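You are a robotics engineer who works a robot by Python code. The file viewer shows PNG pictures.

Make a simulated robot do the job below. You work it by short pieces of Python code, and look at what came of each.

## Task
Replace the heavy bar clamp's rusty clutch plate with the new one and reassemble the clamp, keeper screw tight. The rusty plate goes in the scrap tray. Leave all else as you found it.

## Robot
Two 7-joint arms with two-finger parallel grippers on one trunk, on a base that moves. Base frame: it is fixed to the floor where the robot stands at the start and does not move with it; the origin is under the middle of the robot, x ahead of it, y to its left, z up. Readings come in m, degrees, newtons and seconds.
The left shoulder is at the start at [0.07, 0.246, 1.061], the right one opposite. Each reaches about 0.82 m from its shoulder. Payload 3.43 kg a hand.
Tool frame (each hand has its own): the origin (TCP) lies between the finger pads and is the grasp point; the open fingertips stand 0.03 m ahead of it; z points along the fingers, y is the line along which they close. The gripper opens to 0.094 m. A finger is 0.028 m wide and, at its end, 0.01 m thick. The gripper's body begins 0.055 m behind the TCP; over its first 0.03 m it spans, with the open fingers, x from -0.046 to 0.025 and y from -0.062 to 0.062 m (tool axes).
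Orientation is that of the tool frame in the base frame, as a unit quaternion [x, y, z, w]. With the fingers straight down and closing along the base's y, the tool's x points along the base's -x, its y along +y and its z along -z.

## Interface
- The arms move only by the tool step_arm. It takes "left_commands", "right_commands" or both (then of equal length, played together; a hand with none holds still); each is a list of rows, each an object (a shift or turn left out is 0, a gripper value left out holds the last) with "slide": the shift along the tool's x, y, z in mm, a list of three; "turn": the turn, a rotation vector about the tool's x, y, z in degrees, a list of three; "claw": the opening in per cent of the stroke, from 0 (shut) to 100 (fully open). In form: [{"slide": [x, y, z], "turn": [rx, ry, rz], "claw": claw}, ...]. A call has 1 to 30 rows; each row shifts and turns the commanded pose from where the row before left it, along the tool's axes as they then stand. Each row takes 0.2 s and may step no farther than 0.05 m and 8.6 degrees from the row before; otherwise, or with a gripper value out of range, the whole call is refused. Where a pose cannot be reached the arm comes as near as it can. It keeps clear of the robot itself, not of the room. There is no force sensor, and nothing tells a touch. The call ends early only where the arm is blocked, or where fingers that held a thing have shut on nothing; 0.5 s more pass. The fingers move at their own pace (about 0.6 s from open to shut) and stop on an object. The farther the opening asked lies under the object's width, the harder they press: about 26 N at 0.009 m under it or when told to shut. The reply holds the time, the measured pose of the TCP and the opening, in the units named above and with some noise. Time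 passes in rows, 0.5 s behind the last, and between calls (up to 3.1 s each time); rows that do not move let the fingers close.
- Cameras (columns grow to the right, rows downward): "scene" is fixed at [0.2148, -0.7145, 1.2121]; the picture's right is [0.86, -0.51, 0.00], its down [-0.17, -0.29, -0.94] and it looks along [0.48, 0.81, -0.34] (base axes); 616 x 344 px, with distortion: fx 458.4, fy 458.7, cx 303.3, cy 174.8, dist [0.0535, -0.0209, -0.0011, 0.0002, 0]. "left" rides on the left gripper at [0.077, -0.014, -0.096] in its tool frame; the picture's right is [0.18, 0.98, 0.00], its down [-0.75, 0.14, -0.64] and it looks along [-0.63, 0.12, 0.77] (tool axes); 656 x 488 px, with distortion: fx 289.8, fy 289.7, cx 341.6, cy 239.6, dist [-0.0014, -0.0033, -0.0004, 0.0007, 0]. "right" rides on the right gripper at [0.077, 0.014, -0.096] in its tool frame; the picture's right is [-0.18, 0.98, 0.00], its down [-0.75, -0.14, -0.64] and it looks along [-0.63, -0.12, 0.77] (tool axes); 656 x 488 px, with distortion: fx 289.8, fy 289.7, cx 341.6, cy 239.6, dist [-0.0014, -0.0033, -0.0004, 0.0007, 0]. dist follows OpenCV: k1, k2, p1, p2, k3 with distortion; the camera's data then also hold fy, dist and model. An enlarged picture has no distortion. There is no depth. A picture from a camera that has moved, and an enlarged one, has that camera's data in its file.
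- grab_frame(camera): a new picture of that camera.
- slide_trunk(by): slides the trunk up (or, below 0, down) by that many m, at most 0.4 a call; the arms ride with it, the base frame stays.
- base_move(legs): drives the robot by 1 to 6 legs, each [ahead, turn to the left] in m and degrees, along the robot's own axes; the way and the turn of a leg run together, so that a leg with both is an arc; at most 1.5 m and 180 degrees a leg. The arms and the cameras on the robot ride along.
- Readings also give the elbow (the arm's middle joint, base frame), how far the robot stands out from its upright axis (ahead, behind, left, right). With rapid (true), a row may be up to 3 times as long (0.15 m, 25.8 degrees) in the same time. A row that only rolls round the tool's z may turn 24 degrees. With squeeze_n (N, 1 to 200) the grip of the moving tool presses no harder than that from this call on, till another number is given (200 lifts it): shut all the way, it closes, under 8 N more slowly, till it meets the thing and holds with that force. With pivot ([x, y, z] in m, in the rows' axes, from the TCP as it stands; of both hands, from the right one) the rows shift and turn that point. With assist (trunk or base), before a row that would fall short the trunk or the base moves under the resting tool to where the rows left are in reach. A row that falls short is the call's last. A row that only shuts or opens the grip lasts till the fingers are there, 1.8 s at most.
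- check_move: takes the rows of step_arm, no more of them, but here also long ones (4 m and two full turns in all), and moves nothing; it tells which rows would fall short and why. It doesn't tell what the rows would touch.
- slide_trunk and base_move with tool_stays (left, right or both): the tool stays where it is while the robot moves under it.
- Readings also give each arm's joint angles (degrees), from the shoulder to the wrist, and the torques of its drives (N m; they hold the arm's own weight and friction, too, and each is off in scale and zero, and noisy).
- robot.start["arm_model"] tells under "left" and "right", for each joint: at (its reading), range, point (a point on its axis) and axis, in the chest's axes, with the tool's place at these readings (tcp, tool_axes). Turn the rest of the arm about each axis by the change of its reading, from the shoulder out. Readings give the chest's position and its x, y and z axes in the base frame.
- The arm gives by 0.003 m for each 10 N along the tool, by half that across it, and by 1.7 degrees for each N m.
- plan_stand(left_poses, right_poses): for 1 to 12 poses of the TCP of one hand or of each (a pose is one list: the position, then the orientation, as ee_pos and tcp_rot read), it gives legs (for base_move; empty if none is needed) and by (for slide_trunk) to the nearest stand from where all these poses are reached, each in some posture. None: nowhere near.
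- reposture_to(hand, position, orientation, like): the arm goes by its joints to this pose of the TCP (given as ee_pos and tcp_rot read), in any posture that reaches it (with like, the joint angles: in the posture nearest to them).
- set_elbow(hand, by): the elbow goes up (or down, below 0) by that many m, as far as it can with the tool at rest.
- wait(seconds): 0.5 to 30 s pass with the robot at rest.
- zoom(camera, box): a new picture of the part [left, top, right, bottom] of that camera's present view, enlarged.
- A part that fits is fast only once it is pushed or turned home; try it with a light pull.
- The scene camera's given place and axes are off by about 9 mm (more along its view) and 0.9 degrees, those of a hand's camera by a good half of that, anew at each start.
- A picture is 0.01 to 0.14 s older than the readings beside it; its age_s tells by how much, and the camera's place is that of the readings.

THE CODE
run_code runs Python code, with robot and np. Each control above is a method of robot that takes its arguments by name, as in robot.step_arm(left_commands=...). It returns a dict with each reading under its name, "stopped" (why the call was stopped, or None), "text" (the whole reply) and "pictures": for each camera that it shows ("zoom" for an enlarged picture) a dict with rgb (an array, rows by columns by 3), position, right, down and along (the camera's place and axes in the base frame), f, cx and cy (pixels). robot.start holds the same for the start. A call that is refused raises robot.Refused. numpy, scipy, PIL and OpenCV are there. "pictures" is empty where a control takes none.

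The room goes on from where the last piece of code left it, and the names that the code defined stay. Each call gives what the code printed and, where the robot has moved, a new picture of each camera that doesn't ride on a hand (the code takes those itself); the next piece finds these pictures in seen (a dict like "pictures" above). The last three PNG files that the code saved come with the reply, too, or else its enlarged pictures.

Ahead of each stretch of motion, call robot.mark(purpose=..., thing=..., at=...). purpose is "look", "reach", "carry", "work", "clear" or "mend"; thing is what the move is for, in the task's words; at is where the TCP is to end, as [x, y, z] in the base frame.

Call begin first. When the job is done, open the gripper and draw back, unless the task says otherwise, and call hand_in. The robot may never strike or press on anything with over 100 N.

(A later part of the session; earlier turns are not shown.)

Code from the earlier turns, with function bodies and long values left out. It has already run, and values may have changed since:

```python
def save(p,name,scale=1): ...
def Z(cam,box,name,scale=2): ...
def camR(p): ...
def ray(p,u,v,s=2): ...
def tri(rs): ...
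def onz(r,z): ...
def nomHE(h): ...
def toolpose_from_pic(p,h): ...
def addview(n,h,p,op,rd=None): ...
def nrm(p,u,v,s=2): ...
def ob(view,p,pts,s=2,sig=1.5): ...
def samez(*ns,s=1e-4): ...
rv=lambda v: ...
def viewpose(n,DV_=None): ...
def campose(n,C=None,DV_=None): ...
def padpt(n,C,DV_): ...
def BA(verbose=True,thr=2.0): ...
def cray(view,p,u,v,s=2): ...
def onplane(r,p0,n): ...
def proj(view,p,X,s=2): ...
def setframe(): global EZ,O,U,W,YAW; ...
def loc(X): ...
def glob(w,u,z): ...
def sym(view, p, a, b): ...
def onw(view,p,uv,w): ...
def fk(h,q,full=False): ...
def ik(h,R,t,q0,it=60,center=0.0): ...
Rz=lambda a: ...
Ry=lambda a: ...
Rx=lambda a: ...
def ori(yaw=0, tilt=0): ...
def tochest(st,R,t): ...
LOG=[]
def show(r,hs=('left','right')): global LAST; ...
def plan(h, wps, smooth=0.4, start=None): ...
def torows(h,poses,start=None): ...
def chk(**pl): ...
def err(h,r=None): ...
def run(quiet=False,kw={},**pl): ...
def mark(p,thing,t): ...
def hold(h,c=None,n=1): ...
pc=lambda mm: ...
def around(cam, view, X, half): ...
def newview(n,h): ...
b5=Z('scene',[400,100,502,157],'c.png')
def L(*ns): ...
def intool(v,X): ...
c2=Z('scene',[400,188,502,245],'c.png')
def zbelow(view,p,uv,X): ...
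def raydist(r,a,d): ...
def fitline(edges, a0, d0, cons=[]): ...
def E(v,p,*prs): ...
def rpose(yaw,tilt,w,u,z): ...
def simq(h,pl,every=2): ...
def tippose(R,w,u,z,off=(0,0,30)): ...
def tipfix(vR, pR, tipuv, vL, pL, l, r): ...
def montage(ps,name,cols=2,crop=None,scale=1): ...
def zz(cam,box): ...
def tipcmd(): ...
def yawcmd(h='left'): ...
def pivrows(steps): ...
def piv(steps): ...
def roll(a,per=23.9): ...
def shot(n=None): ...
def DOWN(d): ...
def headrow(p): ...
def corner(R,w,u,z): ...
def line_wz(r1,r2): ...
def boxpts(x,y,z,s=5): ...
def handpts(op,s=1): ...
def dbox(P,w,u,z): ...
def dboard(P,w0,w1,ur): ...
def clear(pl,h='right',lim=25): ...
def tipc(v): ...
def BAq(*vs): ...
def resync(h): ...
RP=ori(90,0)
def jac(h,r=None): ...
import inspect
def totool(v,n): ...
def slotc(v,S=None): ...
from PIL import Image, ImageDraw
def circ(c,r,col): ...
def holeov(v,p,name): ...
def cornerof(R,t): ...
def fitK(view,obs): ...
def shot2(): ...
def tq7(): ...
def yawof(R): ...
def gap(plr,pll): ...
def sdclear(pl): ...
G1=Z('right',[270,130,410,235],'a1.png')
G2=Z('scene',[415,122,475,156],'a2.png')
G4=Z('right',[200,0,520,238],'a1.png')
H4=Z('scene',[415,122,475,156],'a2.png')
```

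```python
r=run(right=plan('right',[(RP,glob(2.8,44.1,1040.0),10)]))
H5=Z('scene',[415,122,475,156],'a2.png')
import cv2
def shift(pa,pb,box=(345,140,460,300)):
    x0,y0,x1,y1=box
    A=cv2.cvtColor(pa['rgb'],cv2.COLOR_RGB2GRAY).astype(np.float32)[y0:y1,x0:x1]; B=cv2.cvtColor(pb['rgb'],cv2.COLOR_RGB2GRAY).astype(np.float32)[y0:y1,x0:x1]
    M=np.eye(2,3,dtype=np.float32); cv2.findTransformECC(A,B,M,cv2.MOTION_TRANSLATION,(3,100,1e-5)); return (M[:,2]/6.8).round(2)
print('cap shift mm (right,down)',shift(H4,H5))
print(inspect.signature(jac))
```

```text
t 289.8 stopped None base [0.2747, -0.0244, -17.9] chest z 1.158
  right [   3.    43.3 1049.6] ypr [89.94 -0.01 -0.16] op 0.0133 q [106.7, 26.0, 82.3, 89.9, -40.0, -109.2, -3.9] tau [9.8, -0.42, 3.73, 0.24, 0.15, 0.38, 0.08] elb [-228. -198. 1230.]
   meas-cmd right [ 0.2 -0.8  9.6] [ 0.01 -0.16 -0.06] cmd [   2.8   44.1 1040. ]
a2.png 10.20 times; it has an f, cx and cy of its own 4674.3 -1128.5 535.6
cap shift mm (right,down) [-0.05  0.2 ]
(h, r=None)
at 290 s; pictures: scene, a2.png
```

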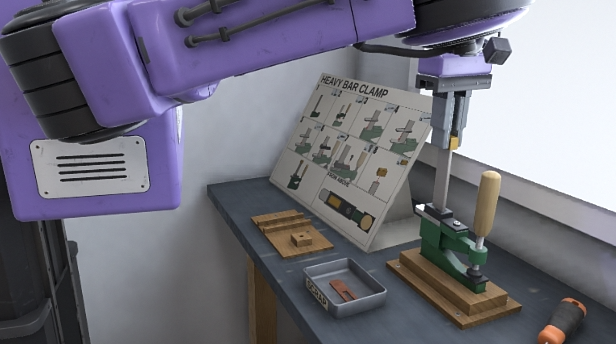

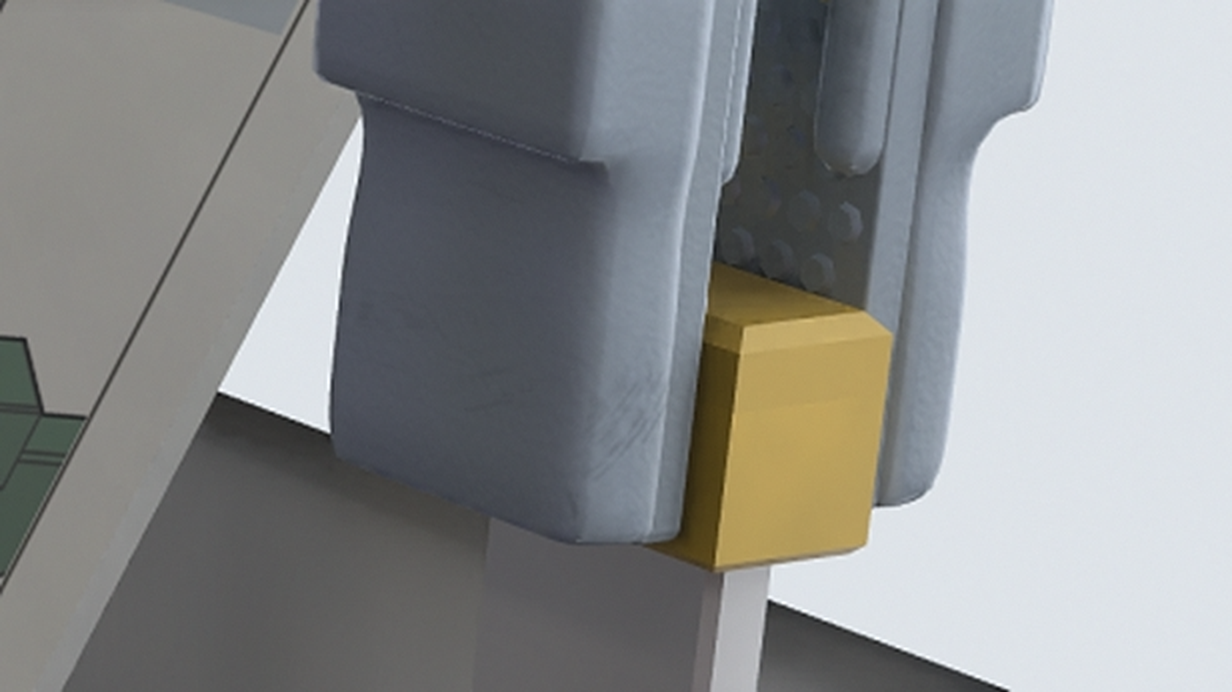

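```python
r=run(right=plan('right',[(RP,glob(2.7,44.0,1049.6),14)]))
H6=Z('scene',[415,122,475,156],'a2.png')
print('cap shift mm (right,down)',shift(H5,H6))
J=jac('right'); print(np.round(J[2] if np.shape(J)[0]==6 else J,3))
```

```text
t 291.4 stopped None base [0.2747, -0.0244, -17.9] chest z 1.1576
  right [   3.4   43.3 1049.6] ypr [89.94  0.09  0.08] op 0.0133 q [107.1, 26.0, 82.0, 90.0, -39.6, -109.2, -3.9] tau [19.68, 0.28, 9.03, -2.41, 0.08, 0.01, -0.03] elb [-232. -195. 1233.]
   meas-cmd right [ 0.7 -0.7  0. ] [-0.09  0.08 -0.06] cmd [   2.7   44.  1049.6]
a2.png 10.20 times; it has an f, cx and cy of its own 4674.3 -1128.5 535.6
cap shift mm (right,down) [ 0.06 -0.01]
[ 0.44   0.054  0.351 -0.089 -0.    -0.    -0.   ]
at 291 s; pictures: scene, a2.png
```

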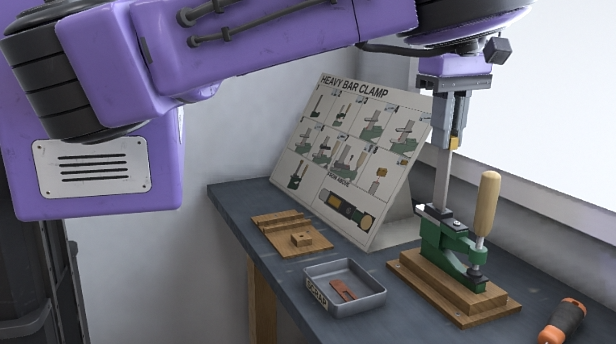

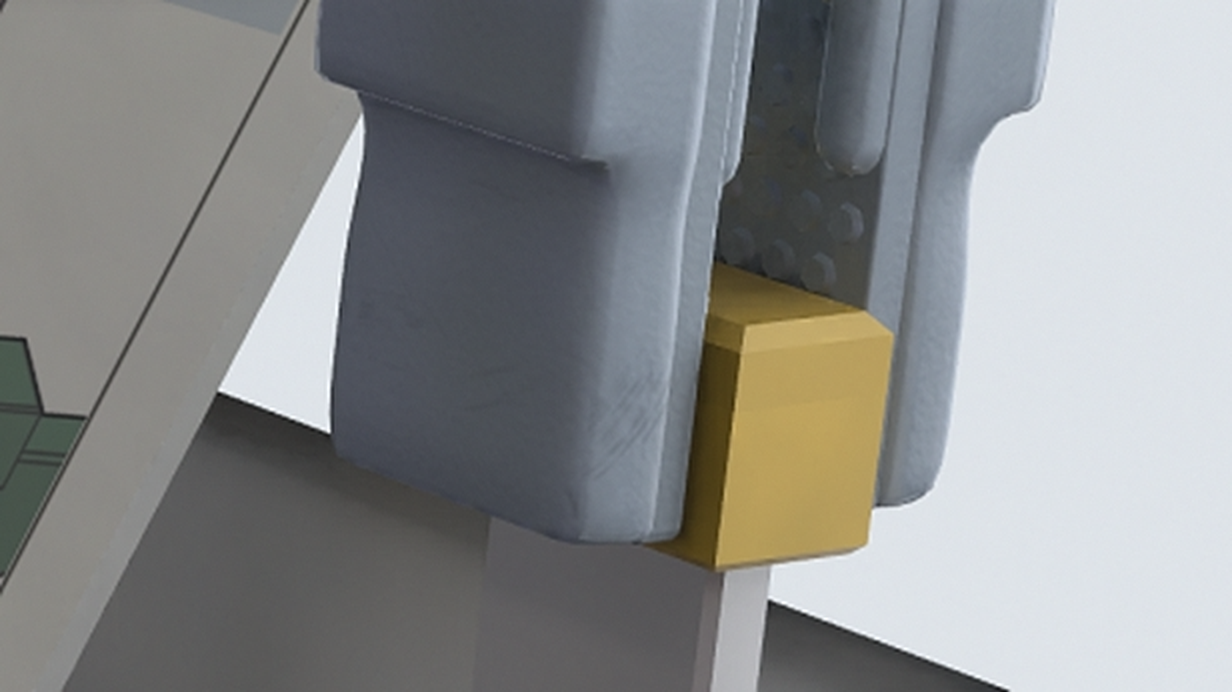

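```python
END=(ori(80),glob(-140,-20,1140))
mark('clear','end cap',END[1])
wr=[(RP,glob(2.7,44,1085),80),(ori(88),glob(-40,30,1115),160,pc(60)),(*END,160,100)]
pl=plan('right',wr); clear(pl); simq('right',pl,2); chk(right=pl)
r=run(right=hold('right',pc(34),1))
pl=plan('right',wr)
r=run(right=pl)
I1=Z('scene',[415,122,475,156],'a1.png')
I2=Z('scene',[400,188,502,245],'a2.png')
save(c2,'a3.png',2)
```

```text
clearance {('bar', 'tips'): (3.9, 0), ('bar', 'fing'): (16.9, 0)}
0 [ 107.   26.   82.   90.  -40. -109.   -4.] 0.0 elb [-230. -198. 1237.] tcp [   3.   44. 1053.]
2 [ 110.   26.   82.   90.  -35. -112.   -3.] 0.0 elb [-234. -196. 1250.] tcp [   0.   43. 1080.]
4 [ 116.   32.   82.   98.  -30. -114.    3.] 0.0 elb [-260. -219. 1270.] tcp [ -36.   30. 1110.]
6 [ 121.   41.   81.  109.  -25. -115.    9.] 0.0 elb [-300. -252. 1280.] tcp [ -88.    6. 1127.]
8 [ 127.   50.   80.  118.  -21. -117.   15.] 0.0 elb [-340. -277. 1282.] tcp [-133.  -17. 1138.]
9 [ 128.   51.   80.  120.  -20. -118.   16.] 0.0 elb [-346. -280. 1281.] tcp [-140.  -20. 1140.]
10 rows: every row is in reach
t 292.1 stopped None base [0.2747, -0.0244, -17.9] chest z 1.1578
  right [   4.2   43.4 1050.6] ypr [89.94  0.09  0.08] op 0.0343 q [107.2, 26.0, 82.0, 89.9, -39.4, -109.3, -4.0] tau [18.64, 0.18, 8.5, -2.07, 0.08, -0.03, 0.04] elb [-232. -195. 1233.]
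   meas-cmd right [ 1.5 -0.6  1. ] [-0.09  0.08 -0.06] cmd [   2.7   44.  1049.6]
t 294.6 stopped None base [0.2747, -0.0244, -17.9] chest z 1.1579
  right [-137.5  -20.7 1140.1] ypr [80.01  0.05 -0.25] op 0.0938 q [128.1, 50.7, 80.0, 118.9, -20.1, -117.9, 15.5] tau [12.97, -1.57, 7.11, -3.44, 0.11, -0.06, 0.07] elb [-343. -280. 1282.]
   meas-cmd right [ 2.5 -0.7  0.1] [-0.09 -0.24  0.01] cmd [-140.  -20. 1140.]
a1.png 10.20 times; it has an f, cx and cy of its own 4674.3 -1128.5 535.6
a2.png 6.10 times; it has an f, cx and cy of its own 2796.6 -586.5 -80.5
at 295 s; pictures: scene, a1.png, a2.png, a3.png
```

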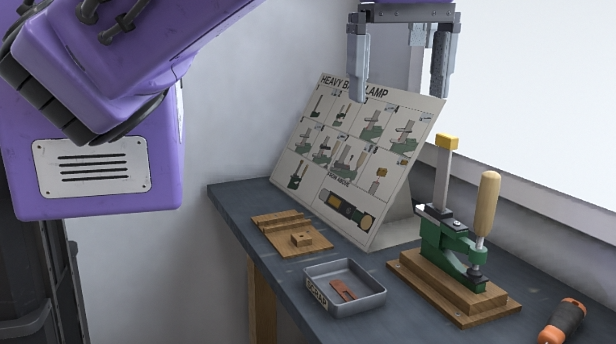

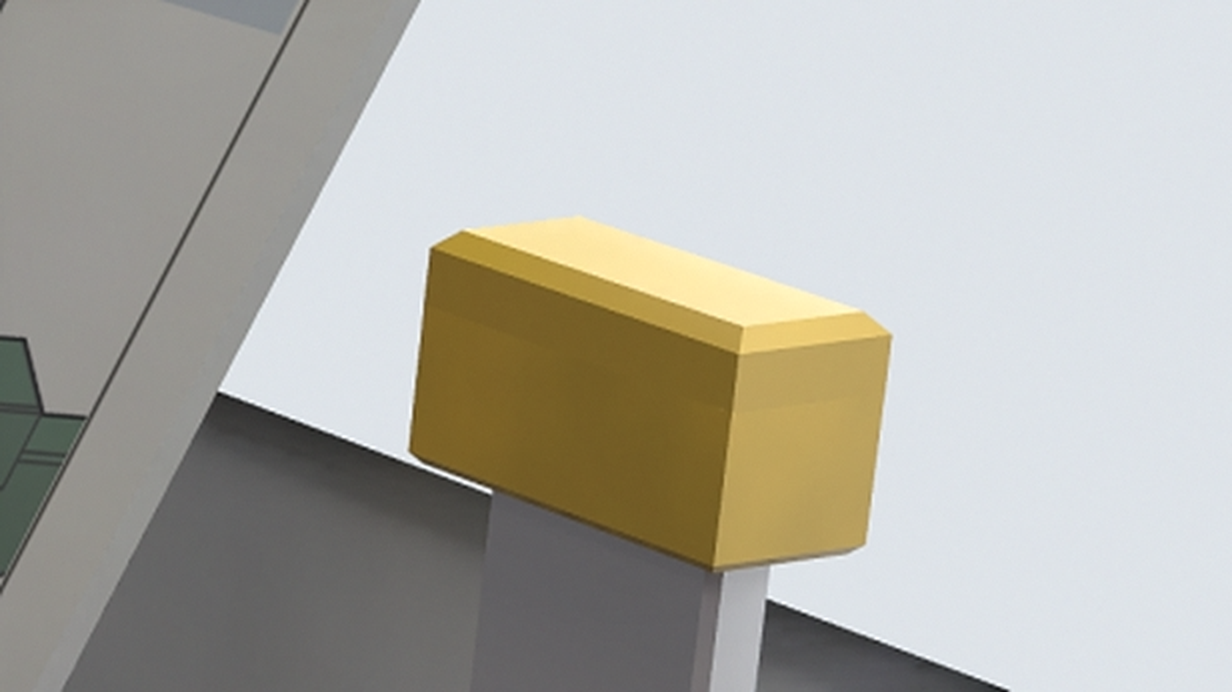

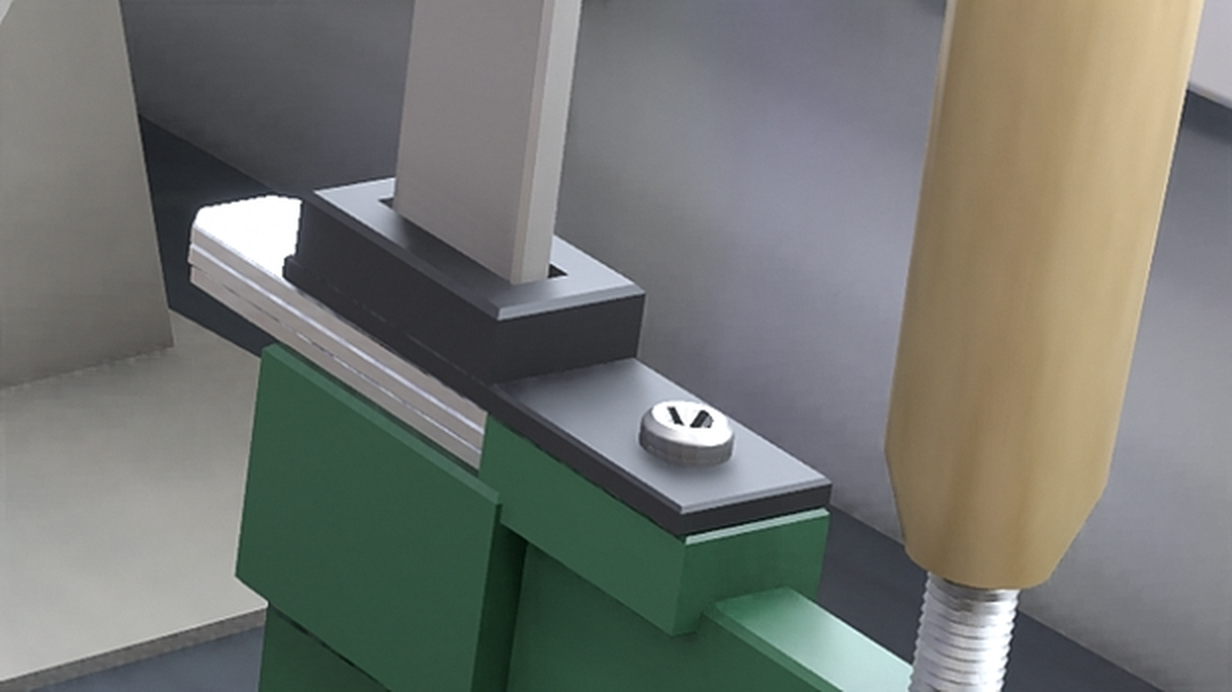

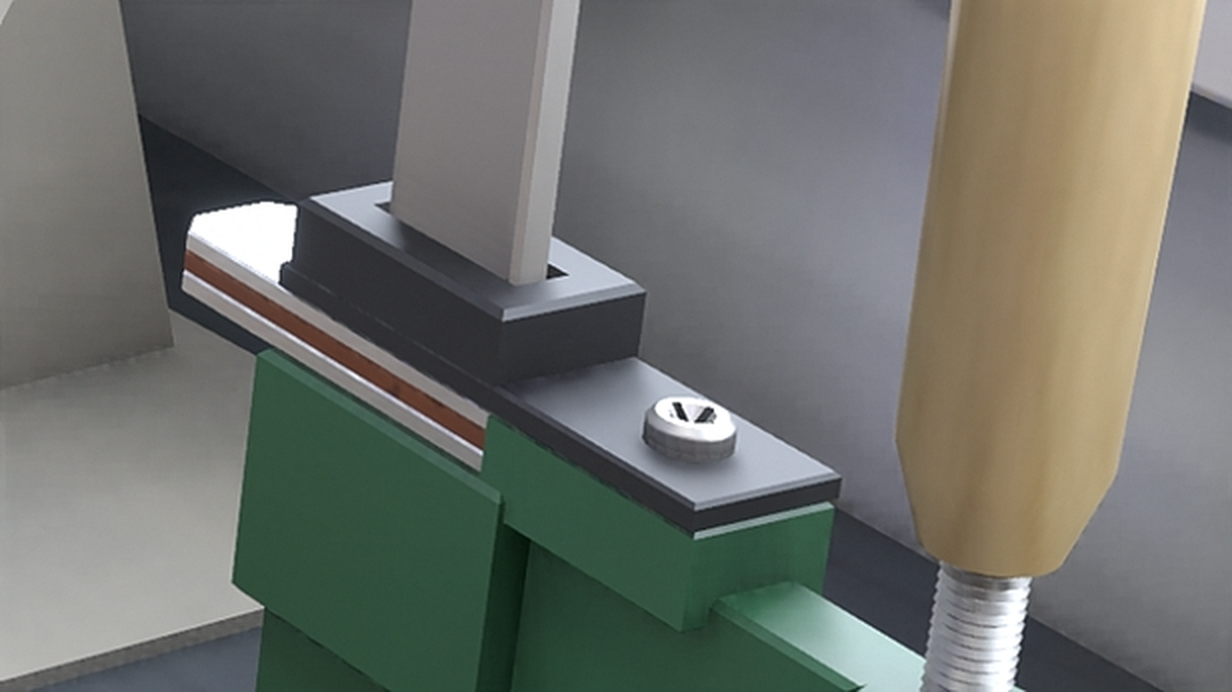

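```python
s_now=robot.grab_frame(camera='scene')['pictures']['scene']; s_0=robot.start['pictures']['scene']
im=np.vstack([s_0['rgb'][100:,200:],s_now['rgb'][100:,200:]])
Image.fromarray(im).resize((im.shape[1]*2,im.shape[0]*2),Image.BICUBIC).save('a1.png')
save(robot.grab_frame(camera='right')['pictures']['right'],'a2.png',2)
J1=zz('scene',[400,100,502,157]); print('cap now vs first, mm', shift(b5,J1,(205,195,365,310))*6.8/4.07)
print(LOG[-1]['left_opening'],LOG[-1]['right_opening'])
```

```text
cap now vs first, mm [0.2673 0.3007]
0.056 0.0938
at 295 s; pictures: a1.png, a2.png
```

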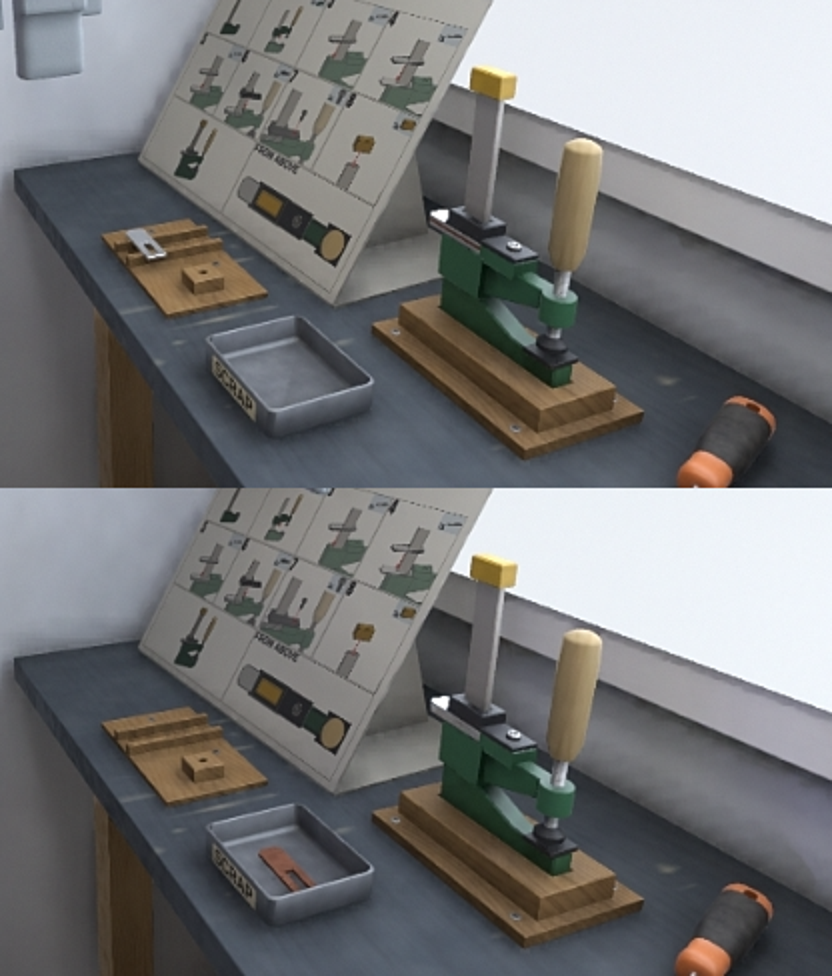

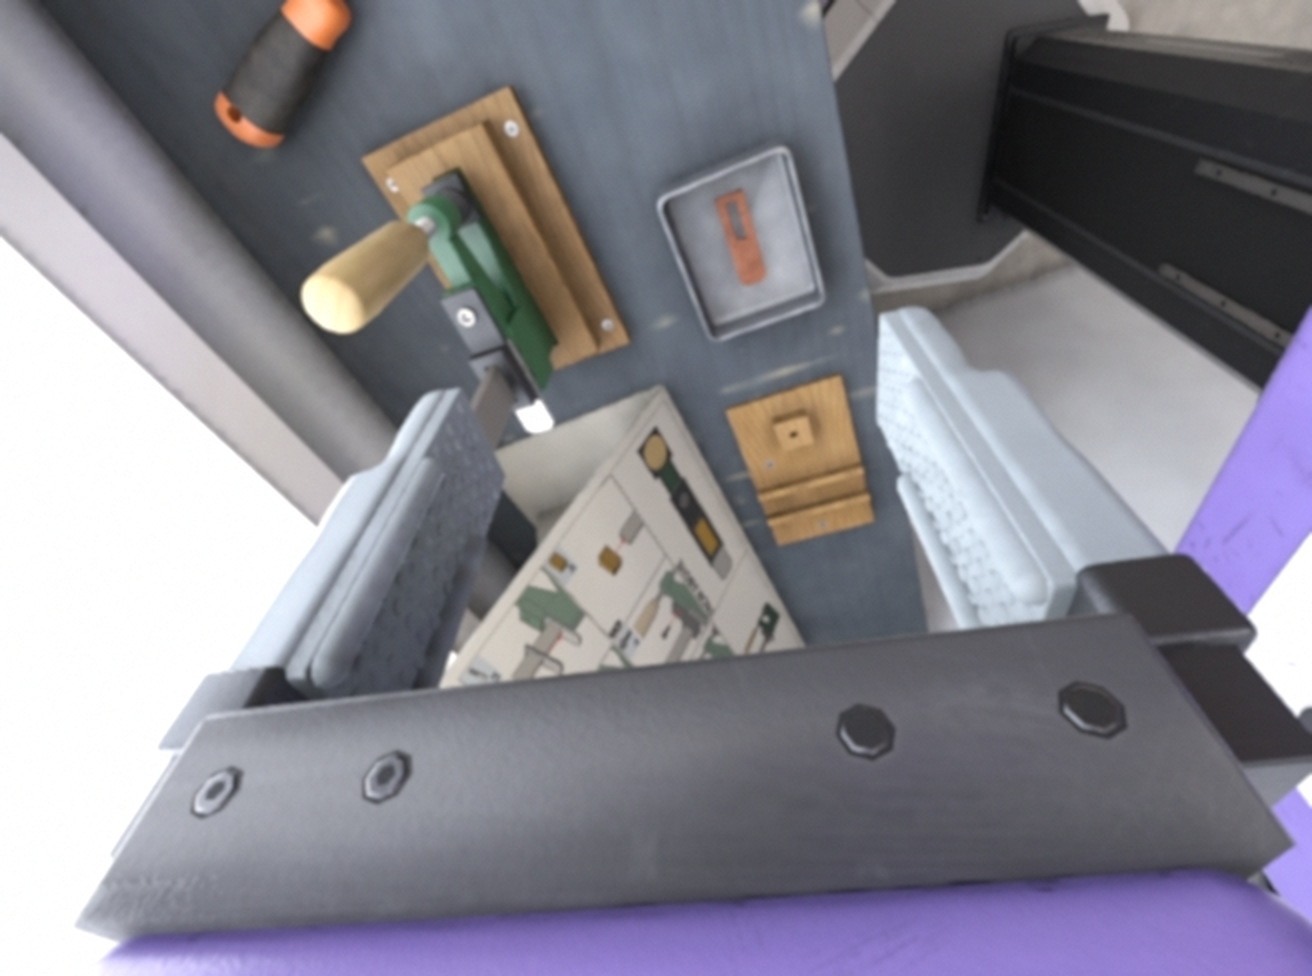

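Request:
hand_in()

```text
Handed in.
```

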